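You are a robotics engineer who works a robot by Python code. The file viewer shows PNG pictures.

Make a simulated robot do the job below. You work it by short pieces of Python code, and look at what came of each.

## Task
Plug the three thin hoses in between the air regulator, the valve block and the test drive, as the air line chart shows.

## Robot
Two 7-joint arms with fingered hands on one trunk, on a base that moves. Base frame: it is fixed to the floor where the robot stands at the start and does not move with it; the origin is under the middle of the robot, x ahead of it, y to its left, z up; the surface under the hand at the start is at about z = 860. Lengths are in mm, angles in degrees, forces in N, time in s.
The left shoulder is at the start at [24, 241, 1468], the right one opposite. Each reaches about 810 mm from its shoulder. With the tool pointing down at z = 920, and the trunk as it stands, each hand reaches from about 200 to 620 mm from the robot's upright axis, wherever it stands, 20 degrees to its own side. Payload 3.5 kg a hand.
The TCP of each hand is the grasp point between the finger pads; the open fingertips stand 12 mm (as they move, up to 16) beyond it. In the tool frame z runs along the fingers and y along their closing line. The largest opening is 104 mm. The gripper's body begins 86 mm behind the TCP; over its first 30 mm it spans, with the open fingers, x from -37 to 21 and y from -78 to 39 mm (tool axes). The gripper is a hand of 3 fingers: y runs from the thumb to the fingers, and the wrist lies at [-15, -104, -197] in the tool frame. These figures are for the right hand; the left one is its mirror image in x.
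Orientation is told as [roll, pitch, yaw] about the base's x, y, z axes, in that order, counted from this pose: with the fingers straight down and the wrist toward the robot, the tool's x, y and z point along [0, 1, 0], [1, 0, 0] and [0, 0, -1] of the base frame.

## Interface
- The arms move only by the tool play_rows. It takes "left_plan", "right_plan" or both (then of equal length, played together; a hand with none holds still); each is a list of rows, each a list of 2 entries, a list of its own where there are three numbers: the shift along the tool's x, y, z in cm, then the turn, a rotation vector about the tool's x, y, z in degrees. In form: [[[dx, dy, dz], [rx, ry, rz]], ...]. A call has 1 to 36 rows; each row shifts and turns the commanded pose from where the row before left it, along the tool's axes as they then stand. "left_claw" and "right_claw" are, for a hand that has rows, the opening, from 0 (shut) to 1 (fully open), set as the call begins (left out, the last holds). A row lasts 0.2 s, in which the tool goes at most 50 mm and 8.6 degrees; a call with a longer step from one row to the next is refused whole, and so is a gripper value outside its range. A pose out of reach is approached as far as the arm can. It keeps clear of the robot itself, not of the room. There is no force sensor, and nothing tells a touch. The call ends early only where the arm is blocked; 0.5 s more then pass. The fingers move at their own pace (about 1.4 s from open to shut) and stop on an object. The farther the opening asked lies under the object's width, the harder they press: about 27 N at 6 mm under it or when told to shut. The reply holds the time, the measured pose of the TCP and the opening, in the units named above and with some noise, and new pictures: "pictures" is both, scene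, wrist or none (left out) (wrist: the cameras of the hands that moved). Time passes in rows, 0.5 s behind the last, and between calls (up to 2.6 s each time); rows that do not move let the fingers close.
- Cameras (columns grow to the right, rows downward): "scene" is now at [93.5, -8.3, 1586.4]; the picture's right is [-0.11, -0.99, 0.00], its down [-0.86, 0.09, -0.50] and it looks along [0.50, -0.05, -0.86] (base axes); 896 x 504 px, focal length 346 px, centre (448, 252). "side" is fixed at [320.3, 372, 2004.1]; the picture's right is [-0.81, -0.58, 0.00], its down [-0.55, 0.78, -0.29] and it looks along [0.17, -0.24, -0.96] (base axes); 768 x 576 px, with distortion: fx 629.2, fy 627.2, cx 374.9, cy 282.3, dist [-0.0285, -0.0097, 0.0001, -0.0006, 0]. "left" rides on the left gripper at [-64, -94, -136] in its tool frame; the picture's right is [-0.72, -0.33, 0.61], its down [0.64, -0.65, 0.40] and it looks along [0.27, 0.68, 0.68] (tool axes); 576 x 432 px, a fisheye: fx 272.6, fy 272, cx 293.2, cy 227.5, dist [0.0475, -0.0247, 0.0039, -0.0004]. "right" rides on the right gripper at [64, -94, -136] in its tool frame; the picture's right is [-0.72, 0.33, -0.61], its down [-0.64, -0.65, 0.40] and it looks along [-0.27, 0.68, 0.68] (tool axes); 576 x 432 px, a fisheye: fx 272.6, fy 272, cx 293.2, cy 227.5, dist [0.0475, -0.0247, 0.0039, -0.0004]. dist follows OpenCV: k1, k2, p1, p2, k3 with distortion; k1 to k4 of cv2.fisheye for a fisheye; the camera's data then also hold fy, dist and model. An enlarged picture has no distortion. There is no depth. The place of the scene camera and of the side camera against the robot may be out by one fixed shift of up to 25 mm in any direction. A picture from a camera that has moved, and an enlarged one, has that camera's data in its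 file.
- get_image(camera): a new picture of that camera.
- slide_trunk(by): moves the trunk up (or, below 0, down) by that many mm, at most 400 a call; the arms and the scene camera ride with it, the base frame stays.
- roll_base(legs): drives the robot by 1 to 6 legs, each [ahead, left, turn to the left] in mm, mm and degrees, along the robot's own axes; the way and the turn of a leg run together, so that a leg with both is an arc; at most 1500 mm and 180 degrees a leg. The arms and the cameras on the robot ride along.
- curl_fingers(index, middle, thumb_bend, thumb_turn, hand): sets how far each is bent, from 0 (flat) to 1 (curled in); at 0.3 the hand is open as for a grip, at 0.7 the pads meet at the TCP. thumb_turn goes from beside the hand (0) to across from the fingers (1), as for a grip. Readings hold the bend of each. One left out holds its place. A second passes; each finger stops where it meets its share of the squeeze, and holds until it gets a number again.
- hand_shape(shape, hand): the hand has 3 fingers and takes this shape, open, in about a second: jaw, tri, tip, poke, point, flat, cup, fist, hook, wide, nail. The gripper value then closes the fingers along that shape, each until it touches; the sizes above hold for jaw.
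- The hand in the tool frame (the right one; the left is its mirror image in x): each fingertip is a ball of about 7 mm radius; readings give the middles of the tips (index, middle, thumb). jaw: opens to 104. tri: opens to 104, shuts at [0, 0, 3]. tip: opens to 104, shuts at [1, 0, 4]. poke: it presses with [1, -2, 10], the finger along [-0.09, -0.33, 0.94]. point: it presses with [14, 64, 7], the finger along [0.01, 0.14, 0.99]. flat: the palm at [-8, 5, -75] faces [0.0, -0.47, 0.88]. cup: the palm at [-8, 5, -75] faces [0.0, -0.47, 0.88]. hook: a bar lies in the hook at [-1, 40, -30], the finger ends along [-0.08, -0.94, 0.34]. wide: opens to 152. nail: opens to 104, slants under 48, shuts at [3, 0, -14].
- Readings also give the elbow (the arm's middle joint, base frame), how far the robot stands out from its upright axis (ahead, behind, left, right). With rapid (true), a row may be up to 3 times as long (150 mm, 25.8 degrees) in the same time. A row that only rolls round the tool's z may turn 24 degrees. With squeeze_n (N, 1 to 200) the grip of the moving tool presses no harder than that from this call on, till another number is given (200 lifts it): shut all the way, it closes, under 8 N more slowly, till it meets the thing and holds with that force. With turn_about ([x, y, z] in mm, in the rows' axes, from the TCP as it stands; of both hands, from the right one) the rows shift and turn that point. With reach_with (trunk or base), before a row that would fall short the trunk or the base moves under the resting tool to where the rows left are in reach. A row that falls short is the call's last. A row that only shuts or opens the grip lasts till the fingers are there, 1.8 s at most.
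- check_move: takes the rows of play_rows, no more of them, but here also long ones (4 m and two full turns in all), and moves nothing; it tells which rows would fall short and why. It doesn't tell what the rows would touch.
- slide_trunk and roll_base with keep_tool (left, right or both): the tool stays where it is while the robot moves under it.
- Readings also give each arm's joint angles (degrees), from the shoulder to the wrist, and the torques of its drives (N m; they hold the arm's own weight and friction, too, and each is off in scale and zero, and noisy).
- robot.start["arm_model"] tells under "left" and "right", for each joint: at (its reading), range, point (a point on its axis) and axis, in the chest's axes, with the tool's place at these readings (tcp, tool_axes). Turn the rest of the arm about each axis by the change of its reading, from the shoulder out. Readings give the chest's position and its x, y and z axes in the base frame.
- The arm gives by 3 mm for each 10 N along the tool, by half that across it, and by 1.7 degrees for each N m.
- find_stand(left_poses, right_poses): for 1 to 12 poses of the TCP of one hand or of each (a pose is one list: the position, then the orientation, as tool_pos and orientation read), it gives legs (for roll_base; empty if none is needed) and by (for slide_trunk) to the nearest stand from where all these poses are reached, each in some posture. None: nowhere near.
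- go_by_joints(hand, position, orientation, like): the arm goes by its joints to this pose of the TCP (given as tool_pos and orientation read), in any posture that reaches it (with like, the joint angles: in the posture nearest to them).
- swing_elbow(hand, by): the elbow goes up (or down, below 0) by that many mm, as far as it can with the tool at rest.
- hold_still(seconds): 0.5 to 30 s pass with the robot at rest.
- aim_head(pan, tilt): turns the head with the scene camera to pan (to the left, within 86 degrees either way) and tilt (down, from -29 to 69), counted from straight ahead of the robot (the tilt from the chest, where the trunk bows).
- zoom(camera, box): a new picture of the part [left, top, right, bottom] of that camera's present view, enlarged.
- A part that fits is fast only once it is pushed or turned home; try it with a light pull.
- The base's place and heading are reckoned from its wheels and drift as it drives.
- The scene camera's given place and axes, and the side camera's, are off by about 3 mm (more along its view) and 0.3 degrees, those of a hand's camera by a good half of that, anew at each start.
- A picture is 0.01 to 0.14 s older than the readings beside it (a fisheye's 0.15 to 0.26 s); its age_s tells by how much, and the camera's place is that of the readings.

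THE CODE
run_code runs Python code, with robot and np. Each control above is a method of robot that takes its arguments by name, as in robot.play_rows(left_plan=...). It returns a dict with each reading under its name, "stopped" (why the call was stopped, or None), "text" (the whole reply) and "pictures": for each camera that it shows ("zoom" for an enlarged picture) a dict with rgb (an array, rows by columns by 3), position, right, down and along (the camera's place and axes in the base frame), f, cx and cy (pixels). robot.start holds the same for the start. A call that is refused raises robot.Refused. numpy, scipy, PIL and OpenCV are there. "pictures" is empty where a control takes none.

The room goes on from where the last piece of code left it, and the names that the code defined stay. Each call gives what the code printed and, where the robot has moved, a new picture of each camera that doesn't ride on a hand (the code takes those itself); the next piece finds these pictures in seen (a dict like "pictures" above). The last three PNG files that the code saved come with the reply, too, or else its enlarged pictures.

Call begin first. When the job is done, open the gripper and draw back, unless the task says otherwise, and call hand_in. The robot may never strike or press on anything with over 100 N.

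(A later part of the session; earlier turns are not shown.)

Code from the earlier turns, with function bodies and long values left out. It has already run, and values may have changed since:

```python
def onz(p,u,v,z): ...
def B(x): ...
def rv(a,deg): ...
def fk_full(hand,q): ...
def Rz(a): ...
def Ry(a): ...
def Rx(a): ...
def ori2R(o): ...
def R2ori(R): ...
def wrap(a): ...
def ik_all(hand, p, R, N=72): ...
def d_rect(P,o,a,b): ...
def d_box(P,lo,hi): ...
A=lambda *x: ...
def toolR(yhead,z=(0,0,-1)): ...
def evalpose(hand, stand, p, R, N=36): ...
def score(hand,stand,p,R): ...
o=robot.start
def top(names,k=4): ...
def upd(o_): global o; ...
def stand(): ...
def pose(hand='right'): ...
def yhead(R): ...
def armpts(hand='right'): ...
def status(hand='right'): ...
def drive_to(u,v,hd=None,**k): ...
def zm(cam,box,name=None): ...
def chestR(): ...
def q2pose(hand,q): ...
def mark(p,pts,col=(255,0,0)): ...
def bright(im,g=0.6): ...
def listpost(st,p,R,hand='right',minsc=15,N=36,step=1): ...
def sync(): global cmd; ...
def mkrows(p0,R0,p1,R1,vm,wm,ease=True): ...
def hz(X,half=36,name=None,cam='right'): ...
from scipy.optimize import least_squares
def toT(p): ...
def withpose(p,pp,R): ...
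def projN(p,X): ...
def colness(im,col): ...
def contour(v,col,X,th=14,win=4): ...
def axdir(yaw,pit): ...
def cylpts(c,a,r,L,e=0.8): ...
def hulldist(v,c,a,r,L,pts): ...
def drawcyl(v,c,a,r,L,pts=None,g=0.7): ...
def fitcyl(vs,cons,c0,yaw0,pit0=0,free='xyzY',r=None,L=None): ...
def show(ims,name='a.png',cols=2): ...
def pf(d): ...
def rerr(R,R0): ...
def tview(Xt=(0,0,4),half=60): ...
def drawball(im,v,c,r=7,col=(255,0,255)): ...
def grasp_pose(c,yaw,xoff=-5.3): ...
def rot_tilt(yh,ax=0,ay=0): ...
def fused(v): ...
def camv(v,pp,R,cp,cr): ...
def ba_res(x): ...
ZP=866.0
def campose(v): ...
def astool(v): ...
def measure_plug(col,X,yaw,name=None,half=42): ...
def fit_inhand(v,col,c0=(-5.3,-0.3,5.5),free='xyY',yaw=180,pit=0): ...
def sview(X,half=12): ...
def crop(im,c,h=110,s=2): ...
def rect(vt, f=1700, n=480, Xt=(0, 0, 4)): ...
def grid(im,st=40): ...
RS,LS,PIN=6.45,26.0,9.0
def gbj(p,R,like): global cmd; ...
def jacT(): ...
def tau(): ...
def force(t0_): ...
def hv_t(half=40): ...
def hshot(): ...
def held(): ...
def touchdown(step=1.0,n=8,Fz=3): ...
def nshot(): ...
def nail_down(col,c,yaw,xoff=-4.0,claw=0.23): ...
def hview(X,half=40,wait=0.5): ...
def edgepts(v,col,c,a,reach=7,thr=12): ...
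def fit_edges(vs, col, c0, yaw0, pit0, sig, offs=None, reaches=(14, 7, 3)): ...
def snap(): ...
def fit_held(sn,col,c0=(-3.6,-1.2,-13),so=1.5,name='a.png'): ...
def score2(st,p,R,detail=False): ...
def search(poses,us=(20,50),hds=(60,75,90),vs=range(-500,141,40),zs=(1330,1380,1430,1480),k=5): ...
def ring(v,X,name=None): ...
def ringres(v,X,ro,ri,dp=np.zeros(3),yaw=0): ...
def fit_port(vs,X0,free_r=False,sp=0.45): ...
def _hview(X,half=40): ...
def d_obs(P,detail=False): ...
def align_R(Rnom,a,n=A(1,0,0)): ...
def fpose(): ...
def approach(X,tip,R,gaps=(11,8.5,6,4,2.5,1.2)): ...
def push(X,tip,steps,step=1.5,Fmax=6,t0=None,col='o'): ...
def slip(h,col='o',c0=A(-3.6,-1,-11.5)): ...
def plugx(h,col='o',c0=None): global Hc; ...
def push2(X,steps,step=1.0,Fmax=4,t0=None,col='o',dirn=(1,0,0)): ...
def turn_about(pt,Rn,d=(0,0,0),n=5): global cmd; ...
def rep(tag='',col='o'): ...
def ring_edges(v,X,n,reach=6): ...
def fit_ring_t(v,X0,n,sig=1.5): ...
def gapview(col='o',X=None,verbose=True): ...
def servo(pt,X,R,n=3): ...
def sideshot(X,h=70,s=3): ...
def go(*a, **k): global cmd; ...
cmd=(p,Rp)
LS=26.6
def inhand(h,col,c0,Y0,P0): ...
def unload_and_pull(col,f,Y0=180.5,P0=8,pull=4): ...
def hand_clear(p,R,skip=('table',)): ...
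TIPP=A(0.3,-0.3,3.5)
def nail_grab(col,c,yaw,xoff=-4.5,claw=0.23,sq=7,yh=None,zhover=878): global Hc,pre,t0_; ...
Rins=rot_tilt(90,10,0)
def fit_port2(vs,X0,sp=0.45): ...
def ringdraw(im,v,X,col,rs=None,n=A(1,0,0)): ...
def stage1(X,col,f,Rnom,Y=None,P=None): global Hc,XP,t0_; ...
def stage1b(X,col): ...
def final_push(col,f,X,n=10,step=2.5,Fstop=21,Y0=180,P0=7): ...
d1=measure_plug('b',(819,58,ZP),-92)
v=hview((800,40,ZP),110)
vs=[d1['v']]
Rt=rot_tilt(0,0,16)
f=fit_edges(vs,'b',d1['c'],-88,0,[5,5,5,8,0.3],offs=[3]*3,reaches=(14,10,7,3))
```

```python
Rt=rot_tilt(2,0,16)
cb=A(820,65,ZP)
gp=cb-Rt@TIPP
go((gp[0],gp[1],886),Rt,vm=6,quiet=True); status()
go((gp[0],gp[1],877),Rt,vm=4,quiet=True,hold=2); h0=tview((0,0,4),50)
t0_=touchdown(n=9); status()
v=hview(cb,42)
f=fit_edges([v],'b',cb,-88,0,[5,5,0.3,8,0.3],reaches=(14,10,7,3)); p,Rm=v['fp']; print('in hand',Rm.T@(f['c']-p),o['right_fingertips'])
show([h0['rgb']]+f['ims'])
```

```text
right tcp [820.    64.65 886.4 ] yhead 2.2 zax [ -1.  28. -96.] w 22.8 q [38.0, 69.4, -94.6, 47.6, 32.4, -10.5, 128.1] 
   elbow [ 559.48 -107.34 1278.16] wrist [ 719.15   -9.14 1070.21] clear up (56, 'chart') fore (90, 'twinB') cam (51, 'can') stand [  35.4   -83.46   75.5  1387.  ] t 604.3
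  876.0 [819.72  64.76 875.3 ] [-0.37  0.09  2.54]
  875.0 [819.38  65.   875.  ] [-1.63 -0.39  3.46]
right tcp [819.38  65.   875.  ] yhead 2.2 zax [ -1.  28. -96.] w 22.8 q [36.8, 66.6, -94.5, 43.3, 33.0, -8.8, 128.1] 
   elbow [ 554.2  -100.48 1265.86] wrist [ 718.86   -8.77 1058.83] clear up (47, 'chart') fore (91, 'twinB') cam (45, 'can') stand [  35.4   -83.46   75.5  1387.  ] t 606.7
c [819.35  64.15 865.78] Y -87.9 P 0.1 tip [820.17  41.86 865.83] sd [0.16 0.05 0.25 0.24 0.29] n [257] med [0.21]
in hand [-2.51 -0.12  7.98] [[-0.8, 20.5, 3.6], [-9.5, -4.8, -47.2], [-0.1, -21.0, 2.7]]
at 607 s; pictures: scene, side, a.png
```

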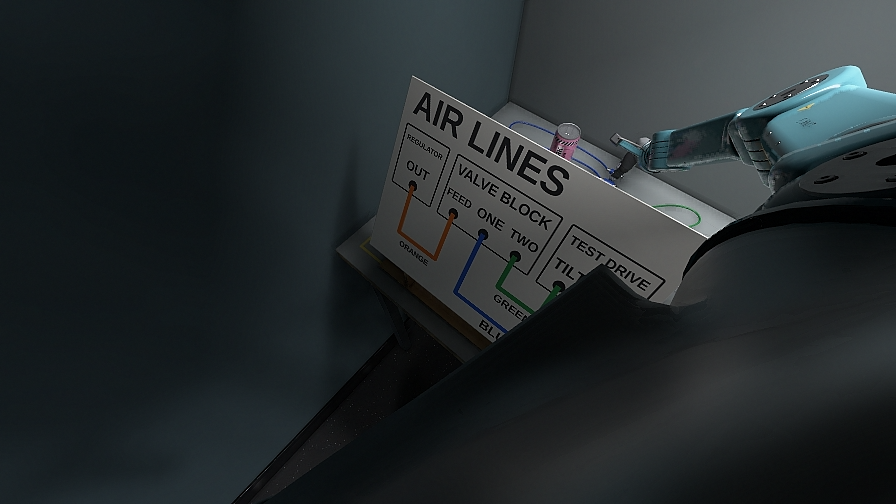

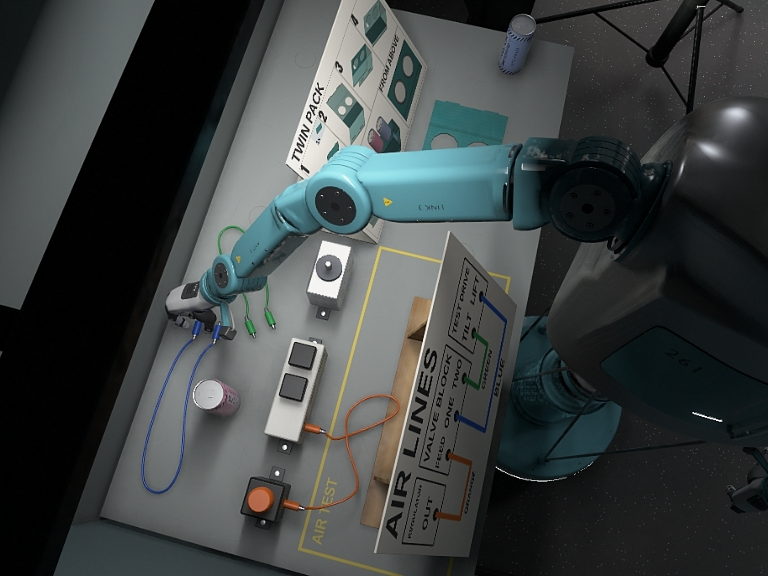

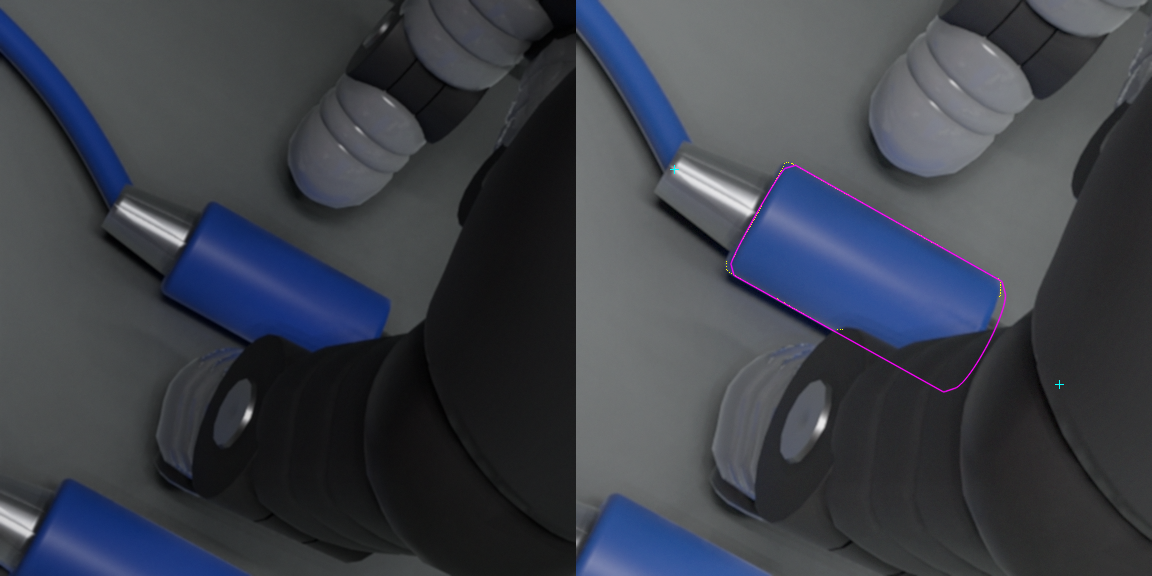

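```python
for k in range(6):
    go(d=(0,0,-1),vm=5,hold=2,quiet=True); F=force(t0_); print(round(cmd[0][2],1),pose()[0],F)
    if F[2]>6.5: break
h=tview((0,0,4),50); show([h0['rgb'],h['rgb']]); print(o['right_fingertips'])
```

```text
874.0 [819.63  63.72 872.7 ] [0.38 0.28 0.91]
873.0 [819.49  63.35 872.4 ] [1.28 0.74 1.98]
872.0 [820.3   63.78 872.4 ] [0.77 0.72 4.92]
871.0 [819.33  64.05 872.7 ] [-1.66 -0.92  9.82]
[[-0.2, 19.6, 4.1], [-9.5, -4.8, -47.2], [-0.2, -19.7, 2.9]]
at 611 s; pictures: scene, side, a.png
```

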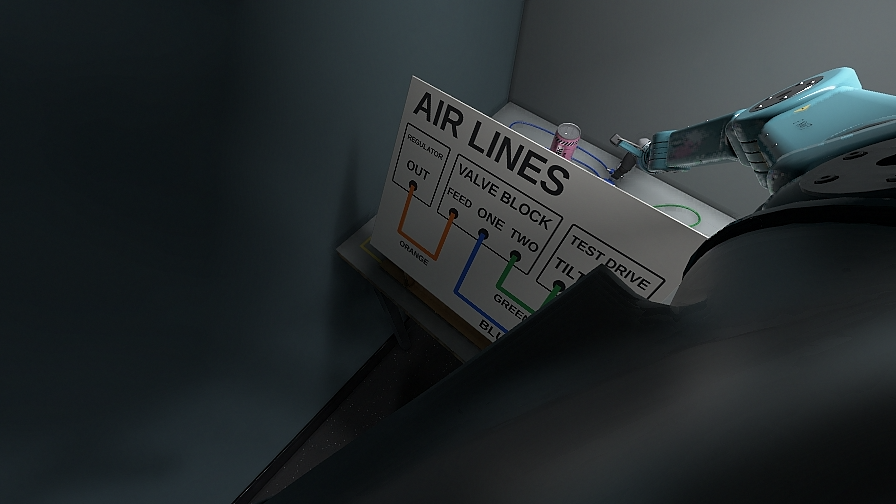

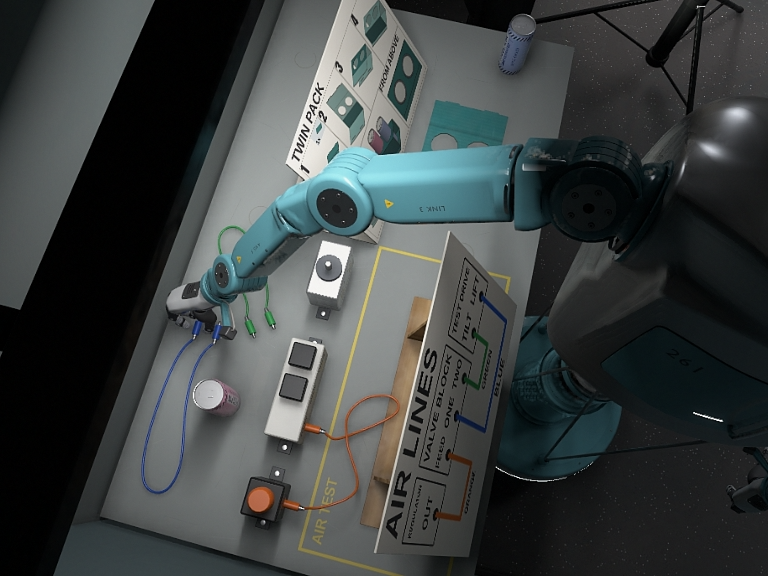

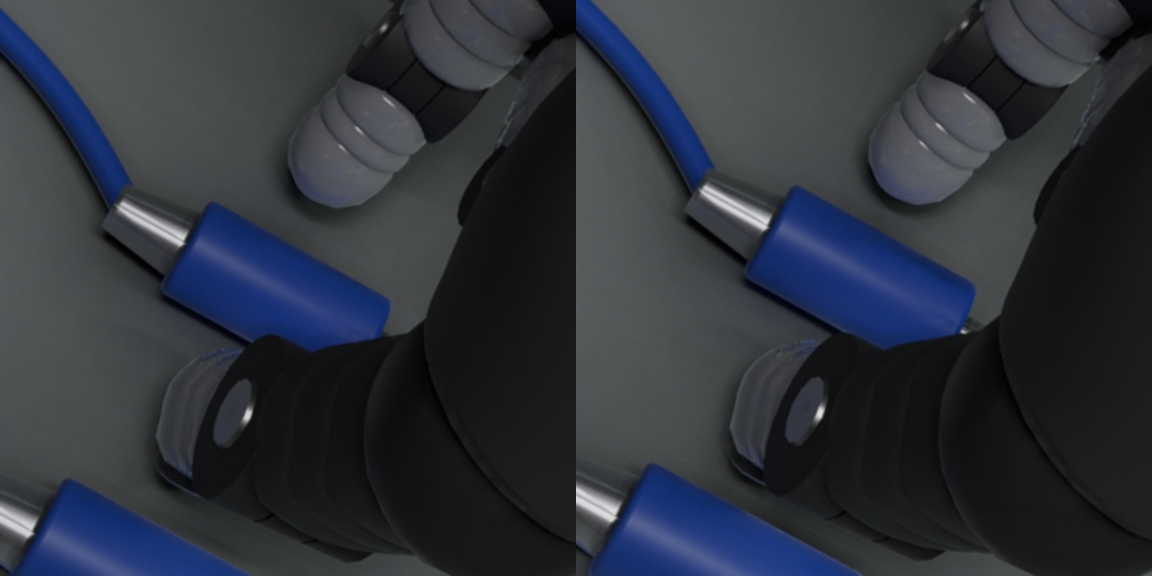

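```python
go(d=(0,0,1.4),vm=5,hold=1,quiet=True)
go(claw=0.0,squeeze_n=5,hold=6,quiet=True); print(o['right_gripper_width'],o['right_fingertips']); h1=tview((0,0,4),50)
go(d=(0,0,5),vm=4,quiet=True); held(); print(o['right_gripper_width'])
go(d=(6,-50,0),R=rot_tilt(2,0,10),vm=8,quiet=True); held(); print(o['right_gripper_width']); h2=tview((0,0,4),50); status()
show([h1['rgb'],h2['rgb']])
```

```text
4.5 [[0.4, 8.4, 4.5], [-8.7, -3.3, -53.2], [0.1, -14.6, 3.7]]
6.5
6.6
right tcp [825.05  13.2  876.8 ] yhead 2.1 zax [ -1.  18. -98.] w 6.6 q [35.8, 71.1, -97.6, 47.5, 36.0, -10.6, 124.1] 
   elbow [ 560.79 -117.34 1281.82] wrist [ 723.54  -39.48 1067.74] clear up (59, 'chart') fore (68, 'twinB') cam (79, 'can') stand [  35.4   -83.46   75.5  1387.5 ] t 616.6
at 617 s; pictures: scene, side, a.png
```

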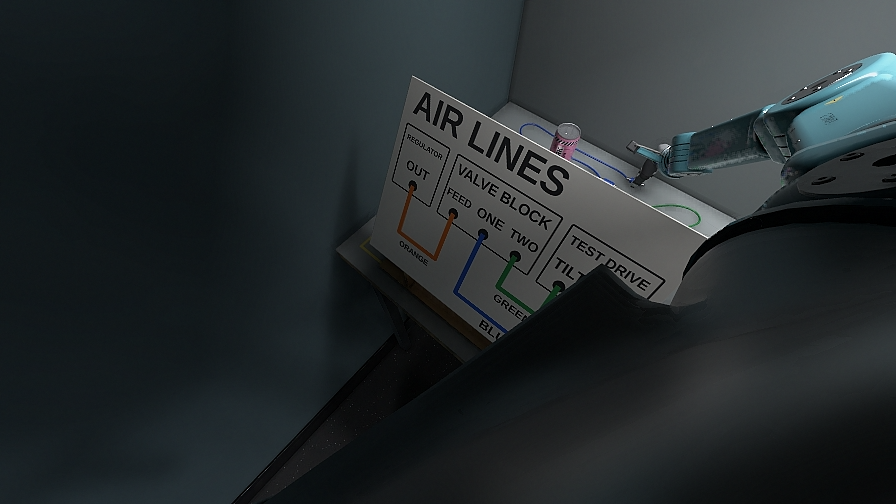

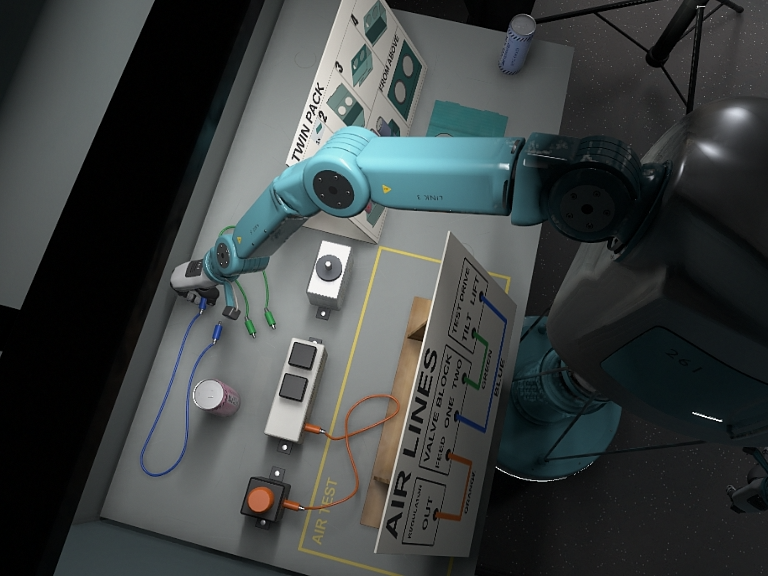

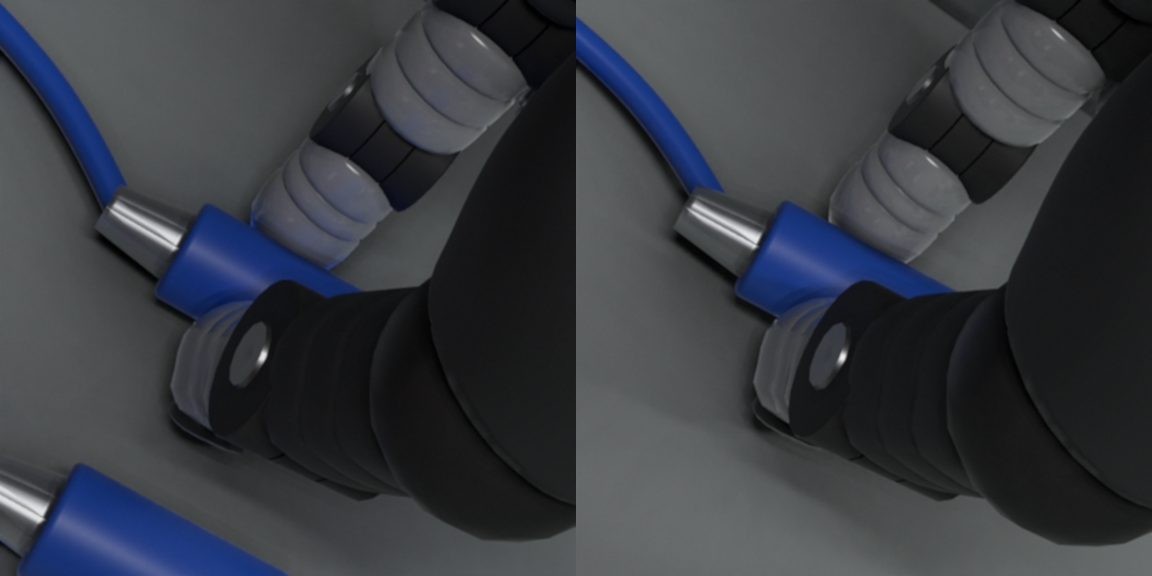

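```python
go((824,0,877),R=rot_tilt(8,0,8),vm=6,quiet=True); held()
go(d=(0,0,-3.5),vm=3,quiet=True,hold=1)
go(claw=0.25,hold=5,quiet=True)
go(d=(0,0,35),vm=8,quiet=True)
upd(robot.hand_shape(shape='nail',hand='right'))
go((818,-14,900),toolR(10),vm=8,quiet=True,claw=0.23); status()
d1=measure_plug('b',(824,2,ZP),-82)
v=hview((800,10,ZP),110)
show([d1['im'],v['rgb']])
```

```text
right tcp [816.35 -12.71 898.5 ] yhead 9.9 zax [  -0.   -0. -100.] w 33.9 q [40.5, 78.6, -100.4, 59.3, 38.5, -17.5, 108.8] 
   elbow [ 570.24 -136.3  1315.83] wrist [ 717.47  -44.72 1096.01] clear up (81, 'chart') fore (68, 'twinB') cam (96, 'can') stand [  35.4   -83.46   75.5  1387.5 ] t 625.0
plug [821.12   1.46 866.  ] -81.8 med 0.84
at 626 s; pictures: scene, side, a.png
```

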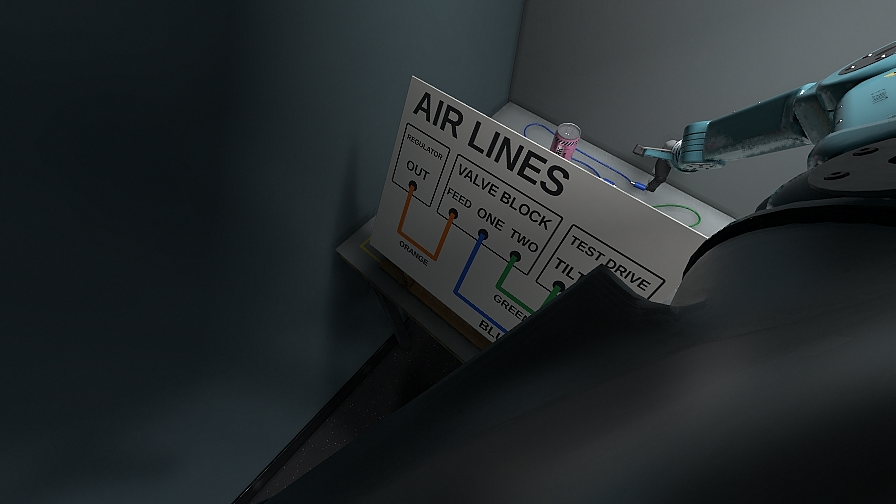

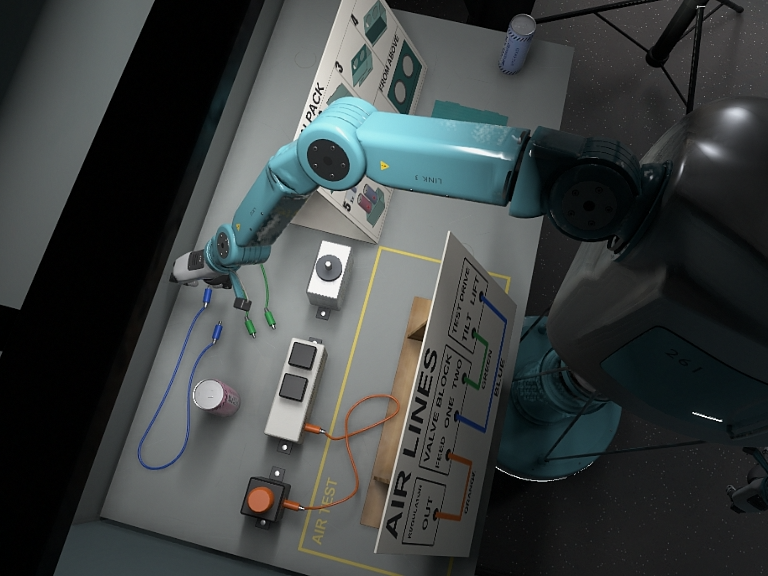

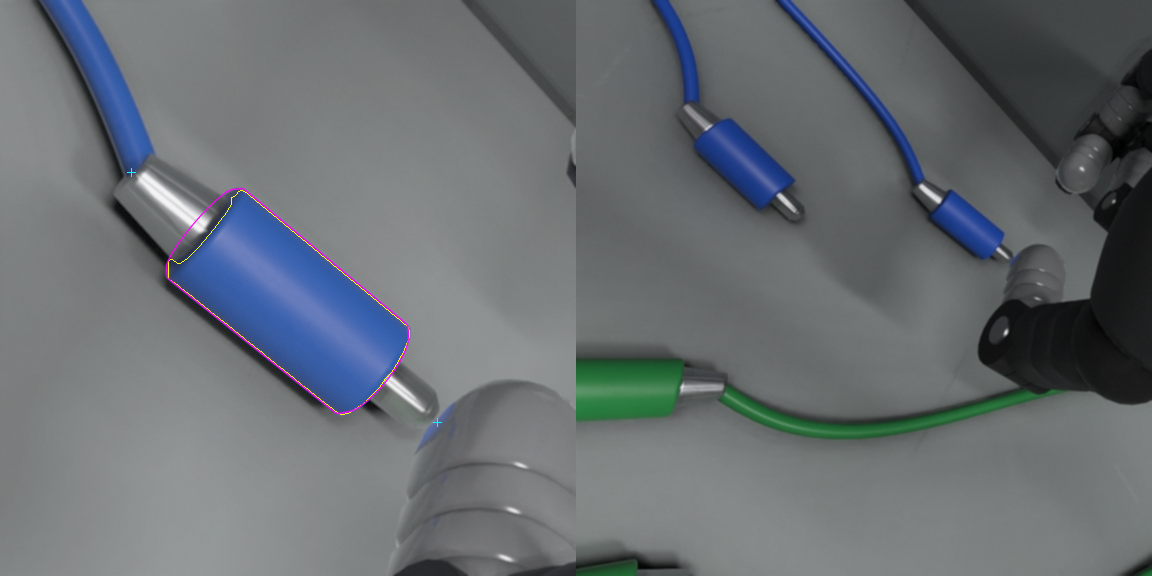

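```python
import io,contextlib
def calib(views,col,c0s,yaws):
    global RS,LS
    keep=(RS,LS); E=[]; X=[]
    for v,c0,y in zip(views,c0s,yaws):
        with contextlib.redirect_stdout(io.StringIO()): f=fit_edges([v],col,c0,y,0,[5,5,0.05,8,0.05],reaches=(14,7,3))
        E.append(edgepts(v,col,f['c'],f['a'],4)); X+= [f['c'][0],f['c'][1],f['Y']]
    def res(x):
        return np.concatenate([hulldist(v,A(x[2+3*i],x[3+3*i],ZP),axdir(x[4+3*i],0),x[0],x[1],E[i])-0.5 for i,v in enumerate(views)])
    s=least_squares(res,np.r_[RS,LS,X],loss='cauchy',f_scale=0.6); print(s.x[:2],np.median(np.abs(s.fun))); return s.x[:2]
calib([d1['v']],'b',[d1['c']],[d1['Y']])
calib(vs[:2],'b',[A(819.2,65,ZP)]*2,[-88]*2)
vg=hview((723,40,ZP),42); cg=contour(vg,'g',A(723,40,ZP)); dg=fitcyl([vg],[cg],A(723,40,ZP),132,0,'xyY'); print(dg['c'],dg['Y'])
calib([vg],'g',[dg['c']],[dg['Y']])
show([drawcyl(vg,dg['c'],dg['a'],RS,LS,cg)])
```

```text
[ 6.42 26.51] 0.0706105412163911
[ 6.32 26.06] 0.13868546004783866
[722.93  39.61 866.  ] 128.94447590018083
[ 6.27 26.13] 0.10249419426060058
at 627 s; pictures: scene, side, a.png
```

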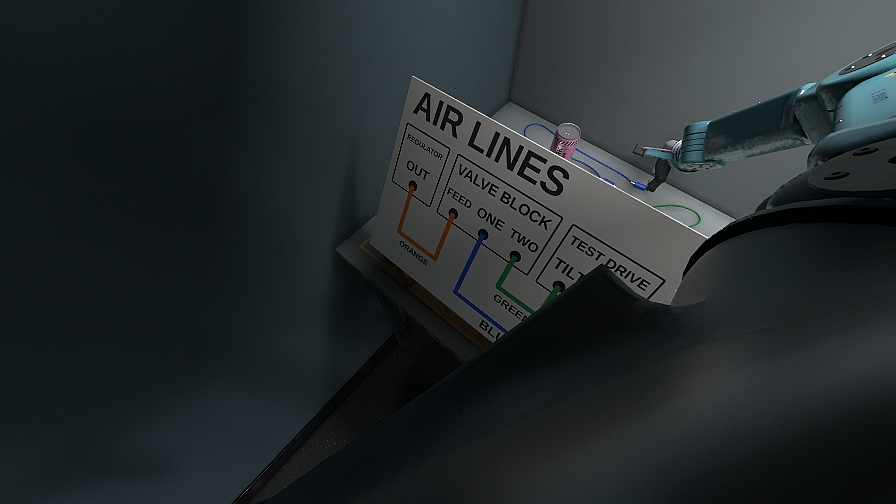

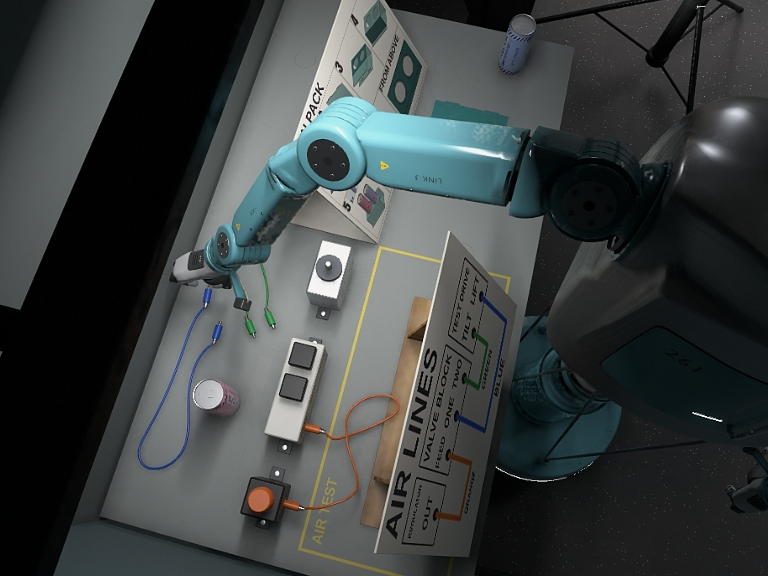

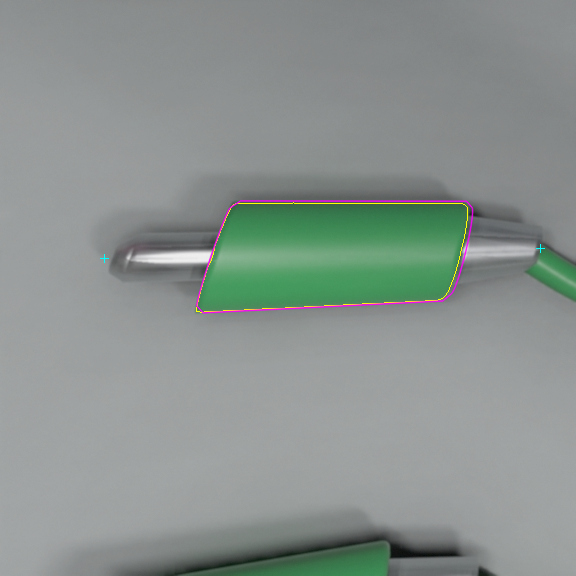

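```python
def touchdown(step=1.0,n=8,Fz=3,zexp=854.1):
    t0_=tau()
    for k in range(n):
        go(d=(0,0,-step),vm=5,hold=2,quiet=True); F=force(t0_); print(' ',round(cmd[0][2],1),pose()[0],F)
        if (F[2]>Fz and cmd[0][2]<zexp) or F[2]>7: return t0_
    print('no touch'); return t0_
f=nail_grab('b',d1['c'],d1['Y'],zhover=878); status()
```

```text
in hand [-6.13  0.57 -4.26] yaw 180.09 pit 0 med 2.06
fused [819.19   6.43 861.74] corr [ 1.09 -1.49  0.  ]
  857.0 [821.     5.55 855.8 ] [ 4.38  1.28 -5.96]
  856.0 [819.88   5.99 854.5 ] [ 1.54  0.67 -3.1 ]
  855.0 [820.07   5.91 854.6 ] [ 3.55  0.99 -5.64]
  854.0 [822.01   4.3  853.  ] [ 1.77  0.52 -2.7 ]
  853.0 [821.88   4.78 853.  ] [ 4.13  0.32 -3.19]
  852.0 [821.34   6.71 853.3 ] [ 5.46  1.33 -2.56]
  851.0 [821.43   6.67 852.9 ] [ 0.13 -0.41  5.16]
c [ -4.39  -2.09 -13.74] Y 179.9 P -0.0 tip [-26.69  -2.06 -13.74] sd [0.12 0.18 0.24 0.26 0.29] n [251] med [0.19]
9.4 [[3.4, 10.4, -14.1], [-8.9, -3.5, -53.9], [2.6, -13.0, -14.9]]
8.1 [[4.0, 10.0, -14.6], [-8.9, -3.2, -57.5], [1.8, -12.8, -15.1]]
c [ -3.84  -1.43 -13.25] Y 178.4 P -1.1 tip [-26.13  -0.8  -13.68] sd [0.17 0.26 0.33 0.86 1.14] n [187] med [0.15]
right tcp [820.17   4.8  860.8 ] yhead 8.4 zax [  -0.    0. -100.] w 8.1 q [38.9, 67.7, -102.3, 44.0, 50.1, -14.0, 101.6] 
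   elbow [ 555.56 -102.79 1271.11] wrist [ 719.74  -25.08 1058.06] clear up (50, 'chart') fore (82, 'twinB') cam (70, 'can') stand [  35.4   -83.46   75.5  1387.  ] t 638.5
at 639 s; pictures: scene, side, a.png
```

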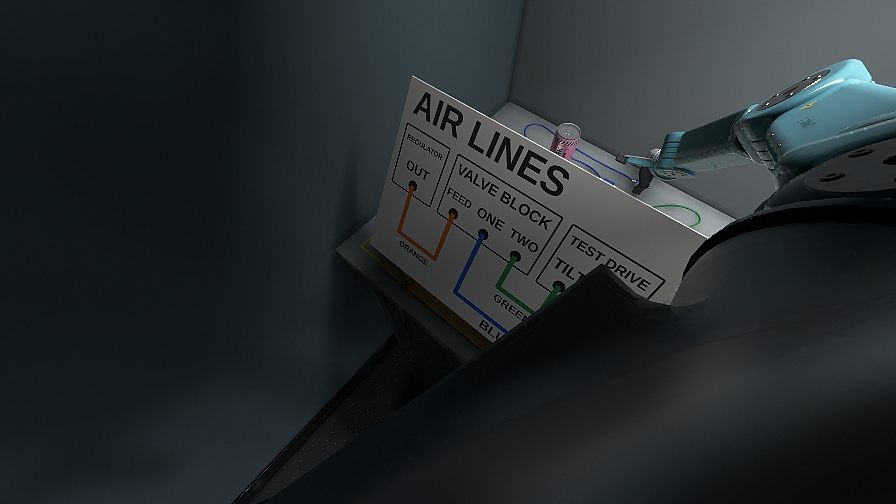

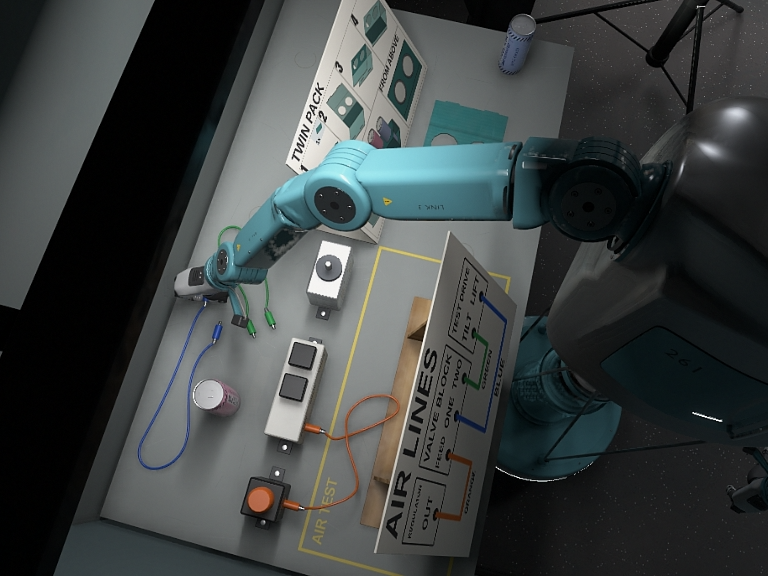

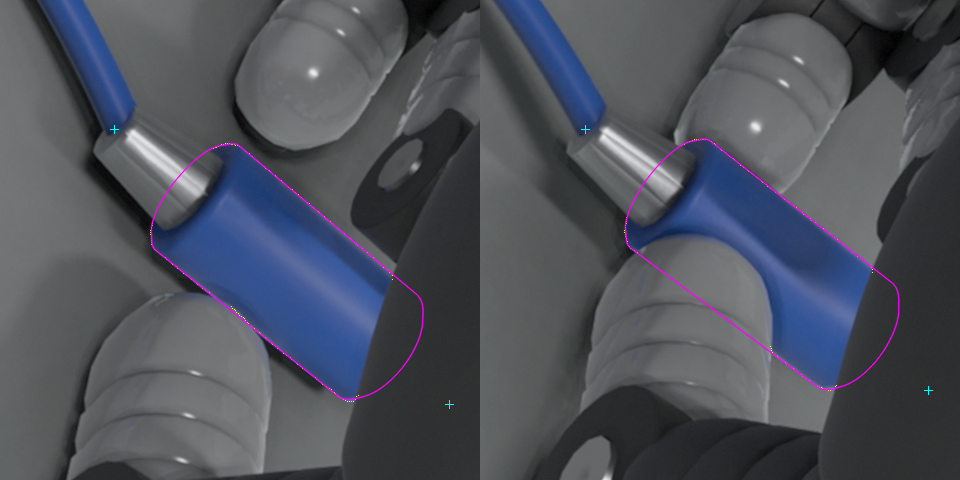

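```python
go((815,-10,900),rot_tilt(10,3,0),vm=10,quiet=True); held()
go((795,-40,980),rot_tilt(25,10,0),vm=14,quiet=True); held(); status()
upd(robot.slide_trunk(by=85)); sync(); held(); status()
h=nshot(); show([h['rgb']])
```

```text
right tcp [793.45 -40.06 978.7 ] yhead 24.9 zax [-16.  -8. -98.] w 7.7 q [50.3, 95.6, -100.3, 72.2, 93.3, -18.9, 35.4] 
   elbow [ 567.97 -193.3  1383.54] wrist [ 737.54  -81.81 1190.66] clear up (121, 'chart') fore (79, 'twinB') cam (148, 'twinB') stand [  35.4   -83.46   75.5  1387.  ] t 642.1
right tcp [ 792.86  -39.08 1063.4 ] yhead 24.9 zax [-16.  -8. -98.] w 7.7 q [26.2, 94.5, -79.4, 70.9, 97.0, -17.7, 34.3] 
   elbow [ 569.5  -188.63 1470.8 ] wrist [ 738.84  -81.57 1275.23] clear up (206, 'chart') fore (109, 'wallB') cam (168, 'wallB') stand [  35.4   -83.46   75.5  1472.7 ] t 643.7
at 644 s; pictures: scene, side, a.png
```

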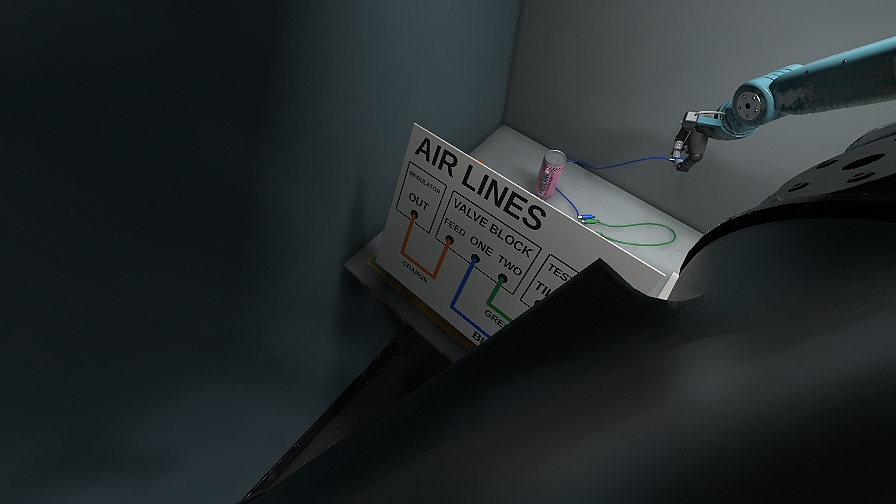

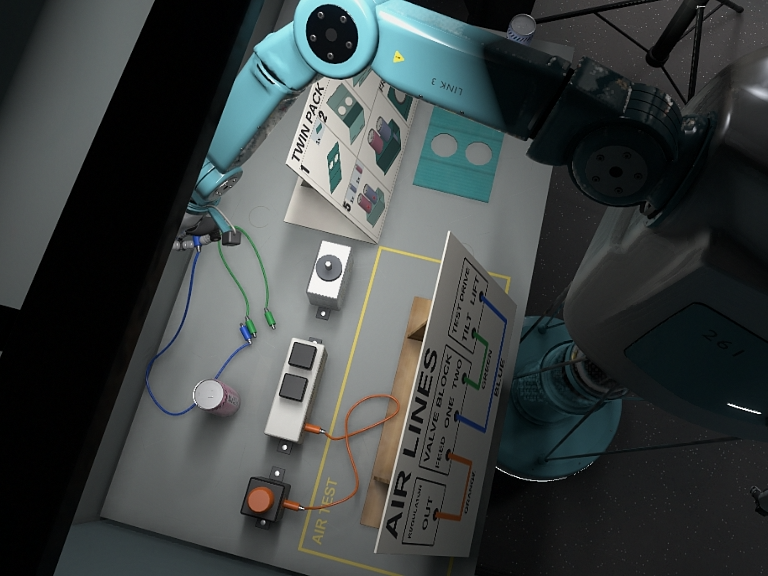

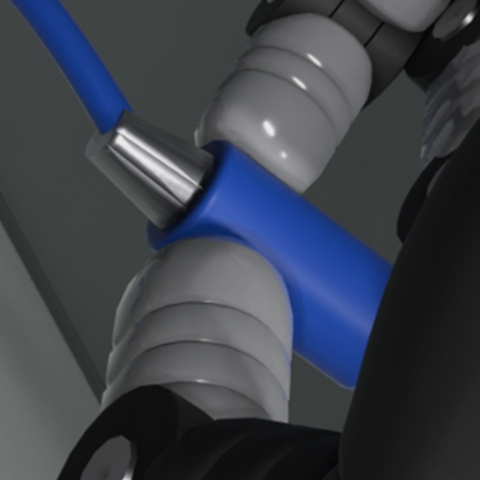

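```python
z1=robot.zoom(camera='side',box=[130,220,330,440])['pictures']['zoom']['rgb']
z2=robot.zoom(camera='scene',box=[520,120,720,260])['pictures']['zoom']['rgb']
v=hview((770,120,900),170)
show([bright(z1,0.7),bright(z2,0.7),v['rgb']],cols=2)
```

```text
at 644 s; pictures: scene, side, a.png
```

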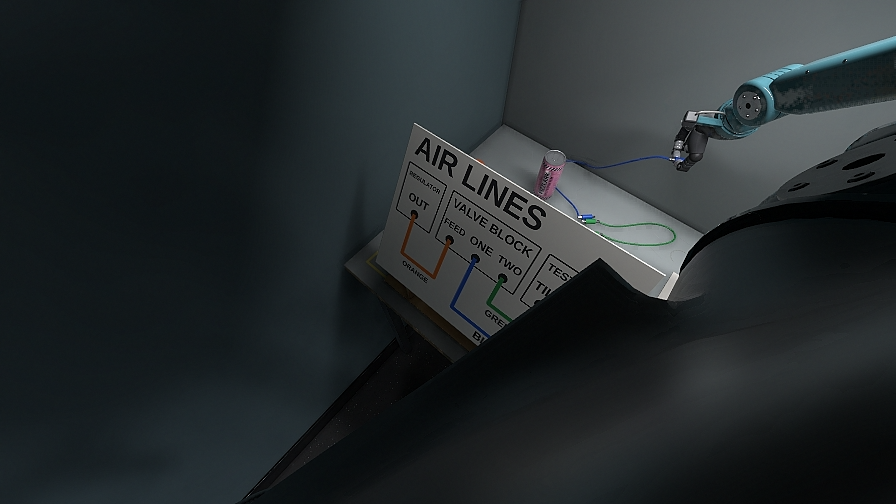

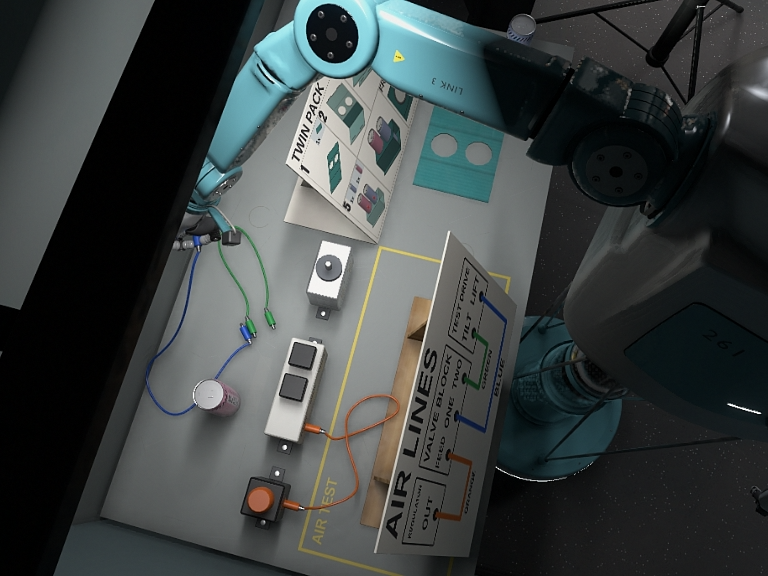

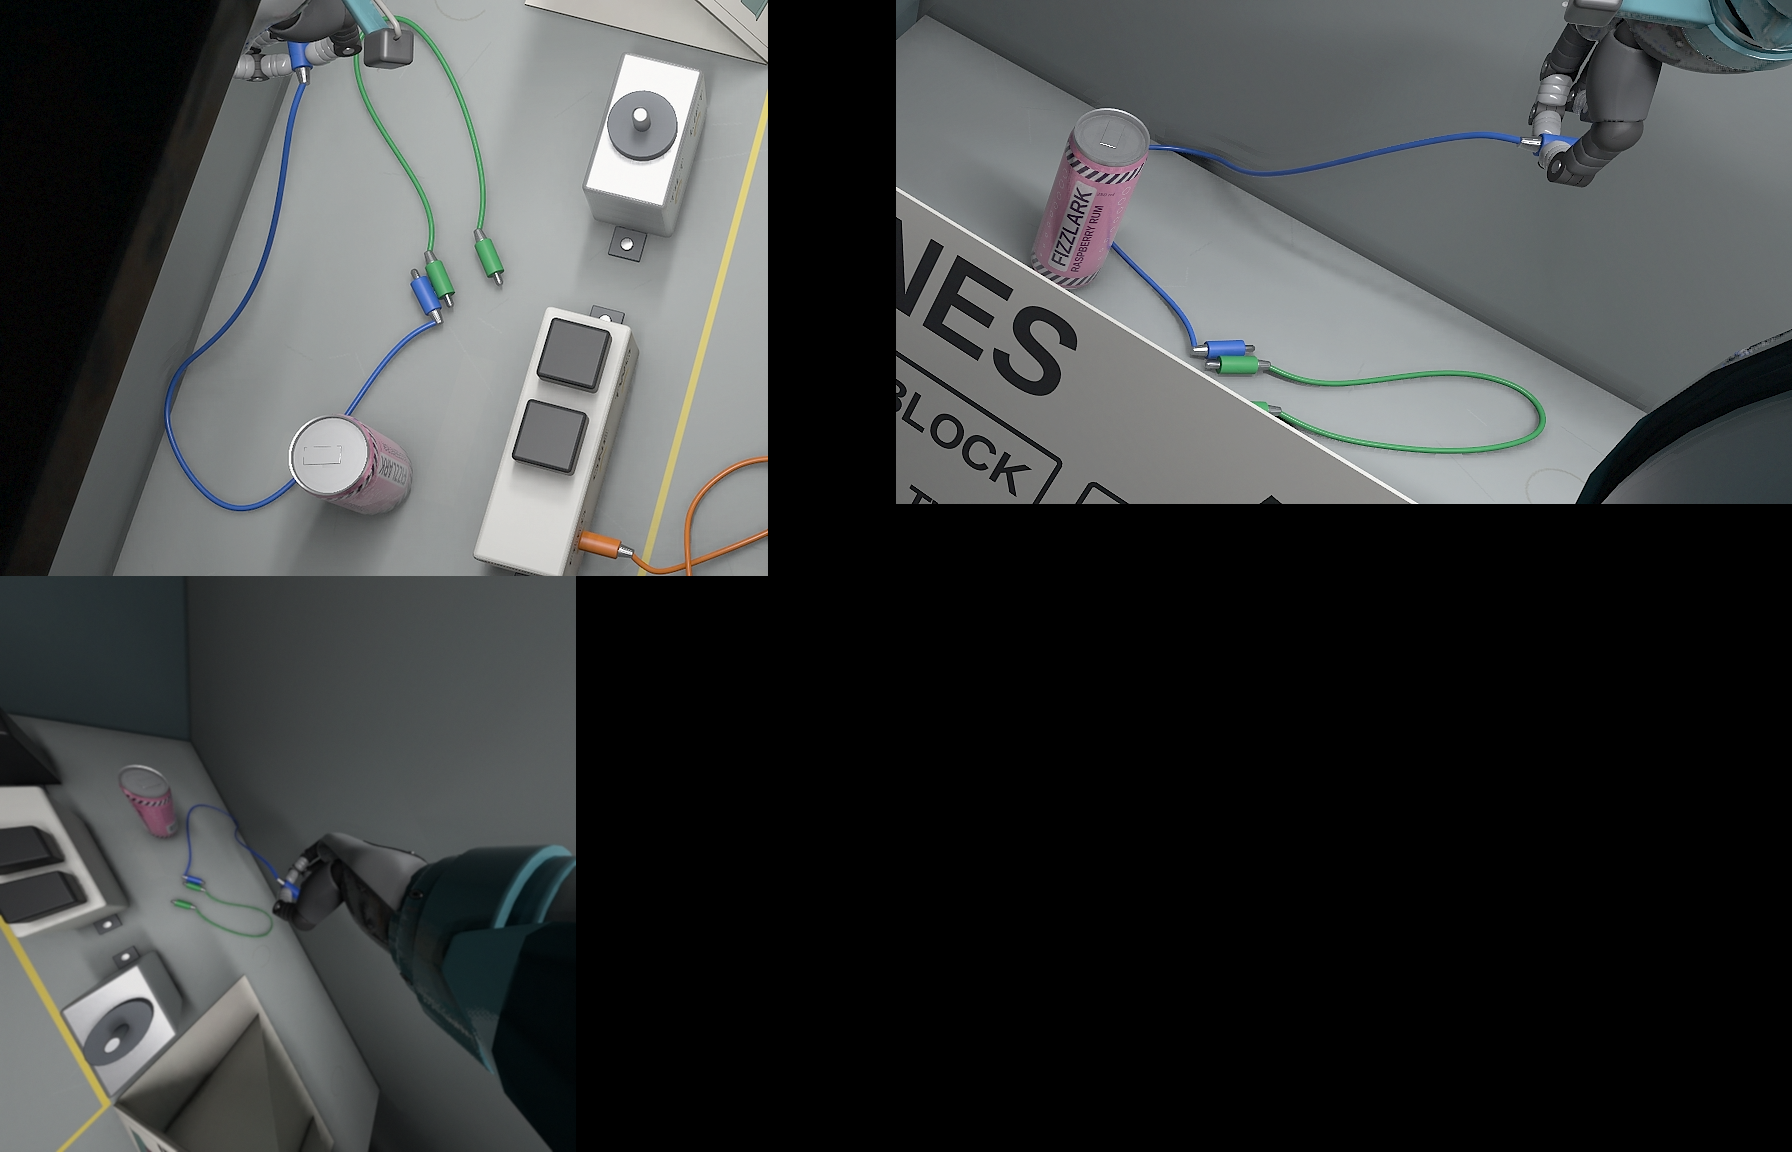

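```python
for p,R in [((740,-80,1120),rot_tilt(45,12,0)),((660,-95,1140),rot_tilt(65,15,0))]:
    print(hand_clear(p,R))
    go(p,R,vm=12,quiet=True); held(); status()
z1=robot.zoom(camera='side',box=[130,160,430,440])['pictures']['zoom']['rgb']
v=hview((720,60,900),170)
show([bright(z1,0.7),v['rgb'],nshot()['rgb']],cols=3)
```

```text
(83.5, 'twinB', (0, -35, -22))
right tcp [ 741.43  -81.81 1119.7 ] yhead 45.3 zax [-14. -14. -98.] w 7.6 q [42.5, 110.8, -94.5, 88.5, 120.6, -17.1, -8.8] 
   elbow [ 543.57 -246.31 1530.78] wrist [ 708.18 -135.42 1333.33] clear up (230, 'chart') fore (140, 'wallB') cam (154, 'twinB') stand [  35.4   -83.46   75.5  1472.7 ] t 646.5
(75.2, 'twinF', (0, -35, -22))
right tcp [ 660.78  -96.52 1139.5 ] yhead 65.3 zax [-10. -23. -97.] w 7.9 q [47.2, 121.0, -97.1, 105.8, 116.7, -20.5, -24.0] 
   elbow [ 514.6  -282.38 1559.87] wrist [ 652.16 -147.02 1357.03] clear up (236, 'chart') fore (185, 'twinB') cam (158, 'chart') stand [  35.4   -83.46   75.5  1472.7 ] t 648.6
at 649 s; pictures: scene, side
```

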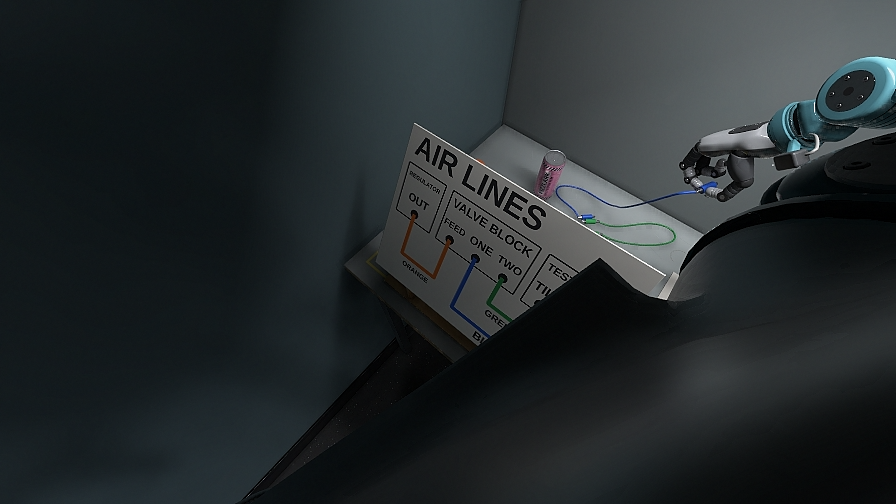

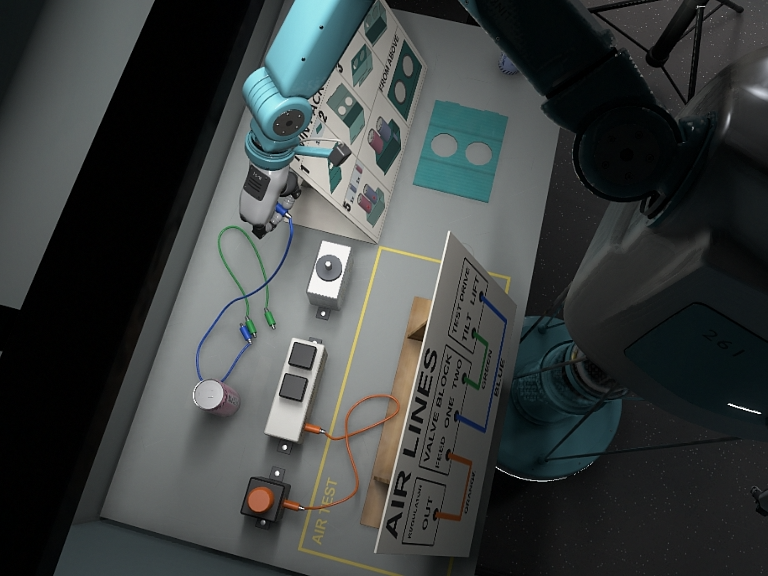

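```python
p,R=(570,-105,1120),rot_tilt(85,15,0)
print(hand_clear(p,R))
go(p,R,vm=12,quiet=True); held(); status()
sv=toT(seen['side'])
for px in [(684,105),(742,7),(535,20),(655,52),(700,5),(577,470),(607,420)]:
    try: print(px,onz(sv,px,0),onz(sv,px,200))
    except Exception as e: print(e); break
print([ (k,v) for k,v in o.items() if 'stand' in k or 'out' in k])
search([((545,-112,886),Rins),((545,-112,886),rot_tilt(90,10,-8)),((540,-70,920),Rins)],us=(36,),hds=(75,),vs=range(-440,-100,40),zs=(1400,1430),k=6)
```

```text
(94.8, 'chart', (np.float64(65.4145387940944), np.float64(-97.22119814614142), np.float64(-138.90028698523088)))
right tcp [ 571.37 -105.88 1118.9 ] yhead 85.2 zax [ -1. -26. -97.] w 7.9 q [46.5, 124.4, -104.1, 120.8, 108.8, -13.4, -35.7] 
   elbow [ 503.64 -292.97 1568.78] wrist [ 581.63 -157.19 1336.68] clear up (235, 'chart') fore (165, 'chart') cam (93, 'chart') stand [  35.4   -83.46   75.5  1471.4 ] t 651.4
onz() missing 1 required positional argument: 'z'
[("right joints allow a turn about the tool's z of", [0.0, -180.0]), ('stands out', [240.0, 240.0, 380.0, 596.0])]
33 (36, -280, 75, 1400)
      (array([ 16.,  77., -67.,  93.,  53., -16.,  21.]), array([ 561., -362., 1312.]), 33, 51)
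      (array([ -0.,  74., -48.,  99.,  30., -26.,  33.]), array([ 552., -378., 1296.]), 58, 45)
      (array([  9.,  74., -48.,  96.,  59., -29.,  12.]), array([ 557., -362., 1300.]), 63, 48)
33 (36, -280, 75, 1430)
      (array([ 16.,  72., -69.,  87.,  54., -14.,  19.]), array([ 554., -353., 1319.]), 33, 57)
      (array([ -6.,  66., -39.,  92.,  33., -26.,  22.]), array([ 534., -385., 1289.]), 58, 52)
      (array([ 11.,  70., -52.,  91.,  59., -26.,  10.]), array([ 550., -354., 1311.]), 63, 53)
33 (36, -160, 75, 1400)
      (array([-53.,  55.,  14., 100.,  69., -28., -25.]), array([ 484., -382., 1277.]), 33, 13)
      (array([-45.,  31.,  25., 105.,  51., -45., -36.]), array([ 394., -400., 1204.]), 58, 21)
      (array([-45.,  46.,  21., 106.,  61., -46., -22.]), array([ 459., -379., 1238.]), 63, 21)
33 (36, -160, 75, 1430)
      (array([-47.,  64.,  -4.,  94.,  71., -15., -19.]), array([ 515., -348., 1318.]), 33, 19)
      (array([-46.,  41.,  14.,  99.,  51., -32., -27.]), array([ 434., -391., 1255.]), 58, 20)
      (array([-44.,  56.,   8., 101.,  62., -32., -16.]), array([ 493., -360., 1292.]), 63, 22)
33 (36, -440, 75, 1400)
      (array([  63.,   54., -112.,   67.,   88.,  -17.,    5.]), array([ 538., -374., 1300.]), 33, 35)
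      (array([  58.,   55., -103.,   73.,   54.,  -24.,   29.]), array([ 538., -385., 1290.]), 58, 44)
      (array([ 59.,  52., -95.,  65.,  83., -29.,   2.]), array([ 532., -368., 1292.]), 63, 52)
33 (36, -440, 75, 1430)
      (array([  57.,   49., -109.,   59.,   97.,  -15.,   -6.]), array([ 523., -366., 1305.]), 33, 38)
      (array([ 47.,  51., -89.,  66.,  55., -24.,  19.]), array([ 522., -389., 1285.]), 58, 58)
      (array([ 55.,  48., -93.,  58.,  87., -26.,  -4.]), array([ 518., -359., 1301.]), 63, 54)
at 651 s; pictures: scene, side
```

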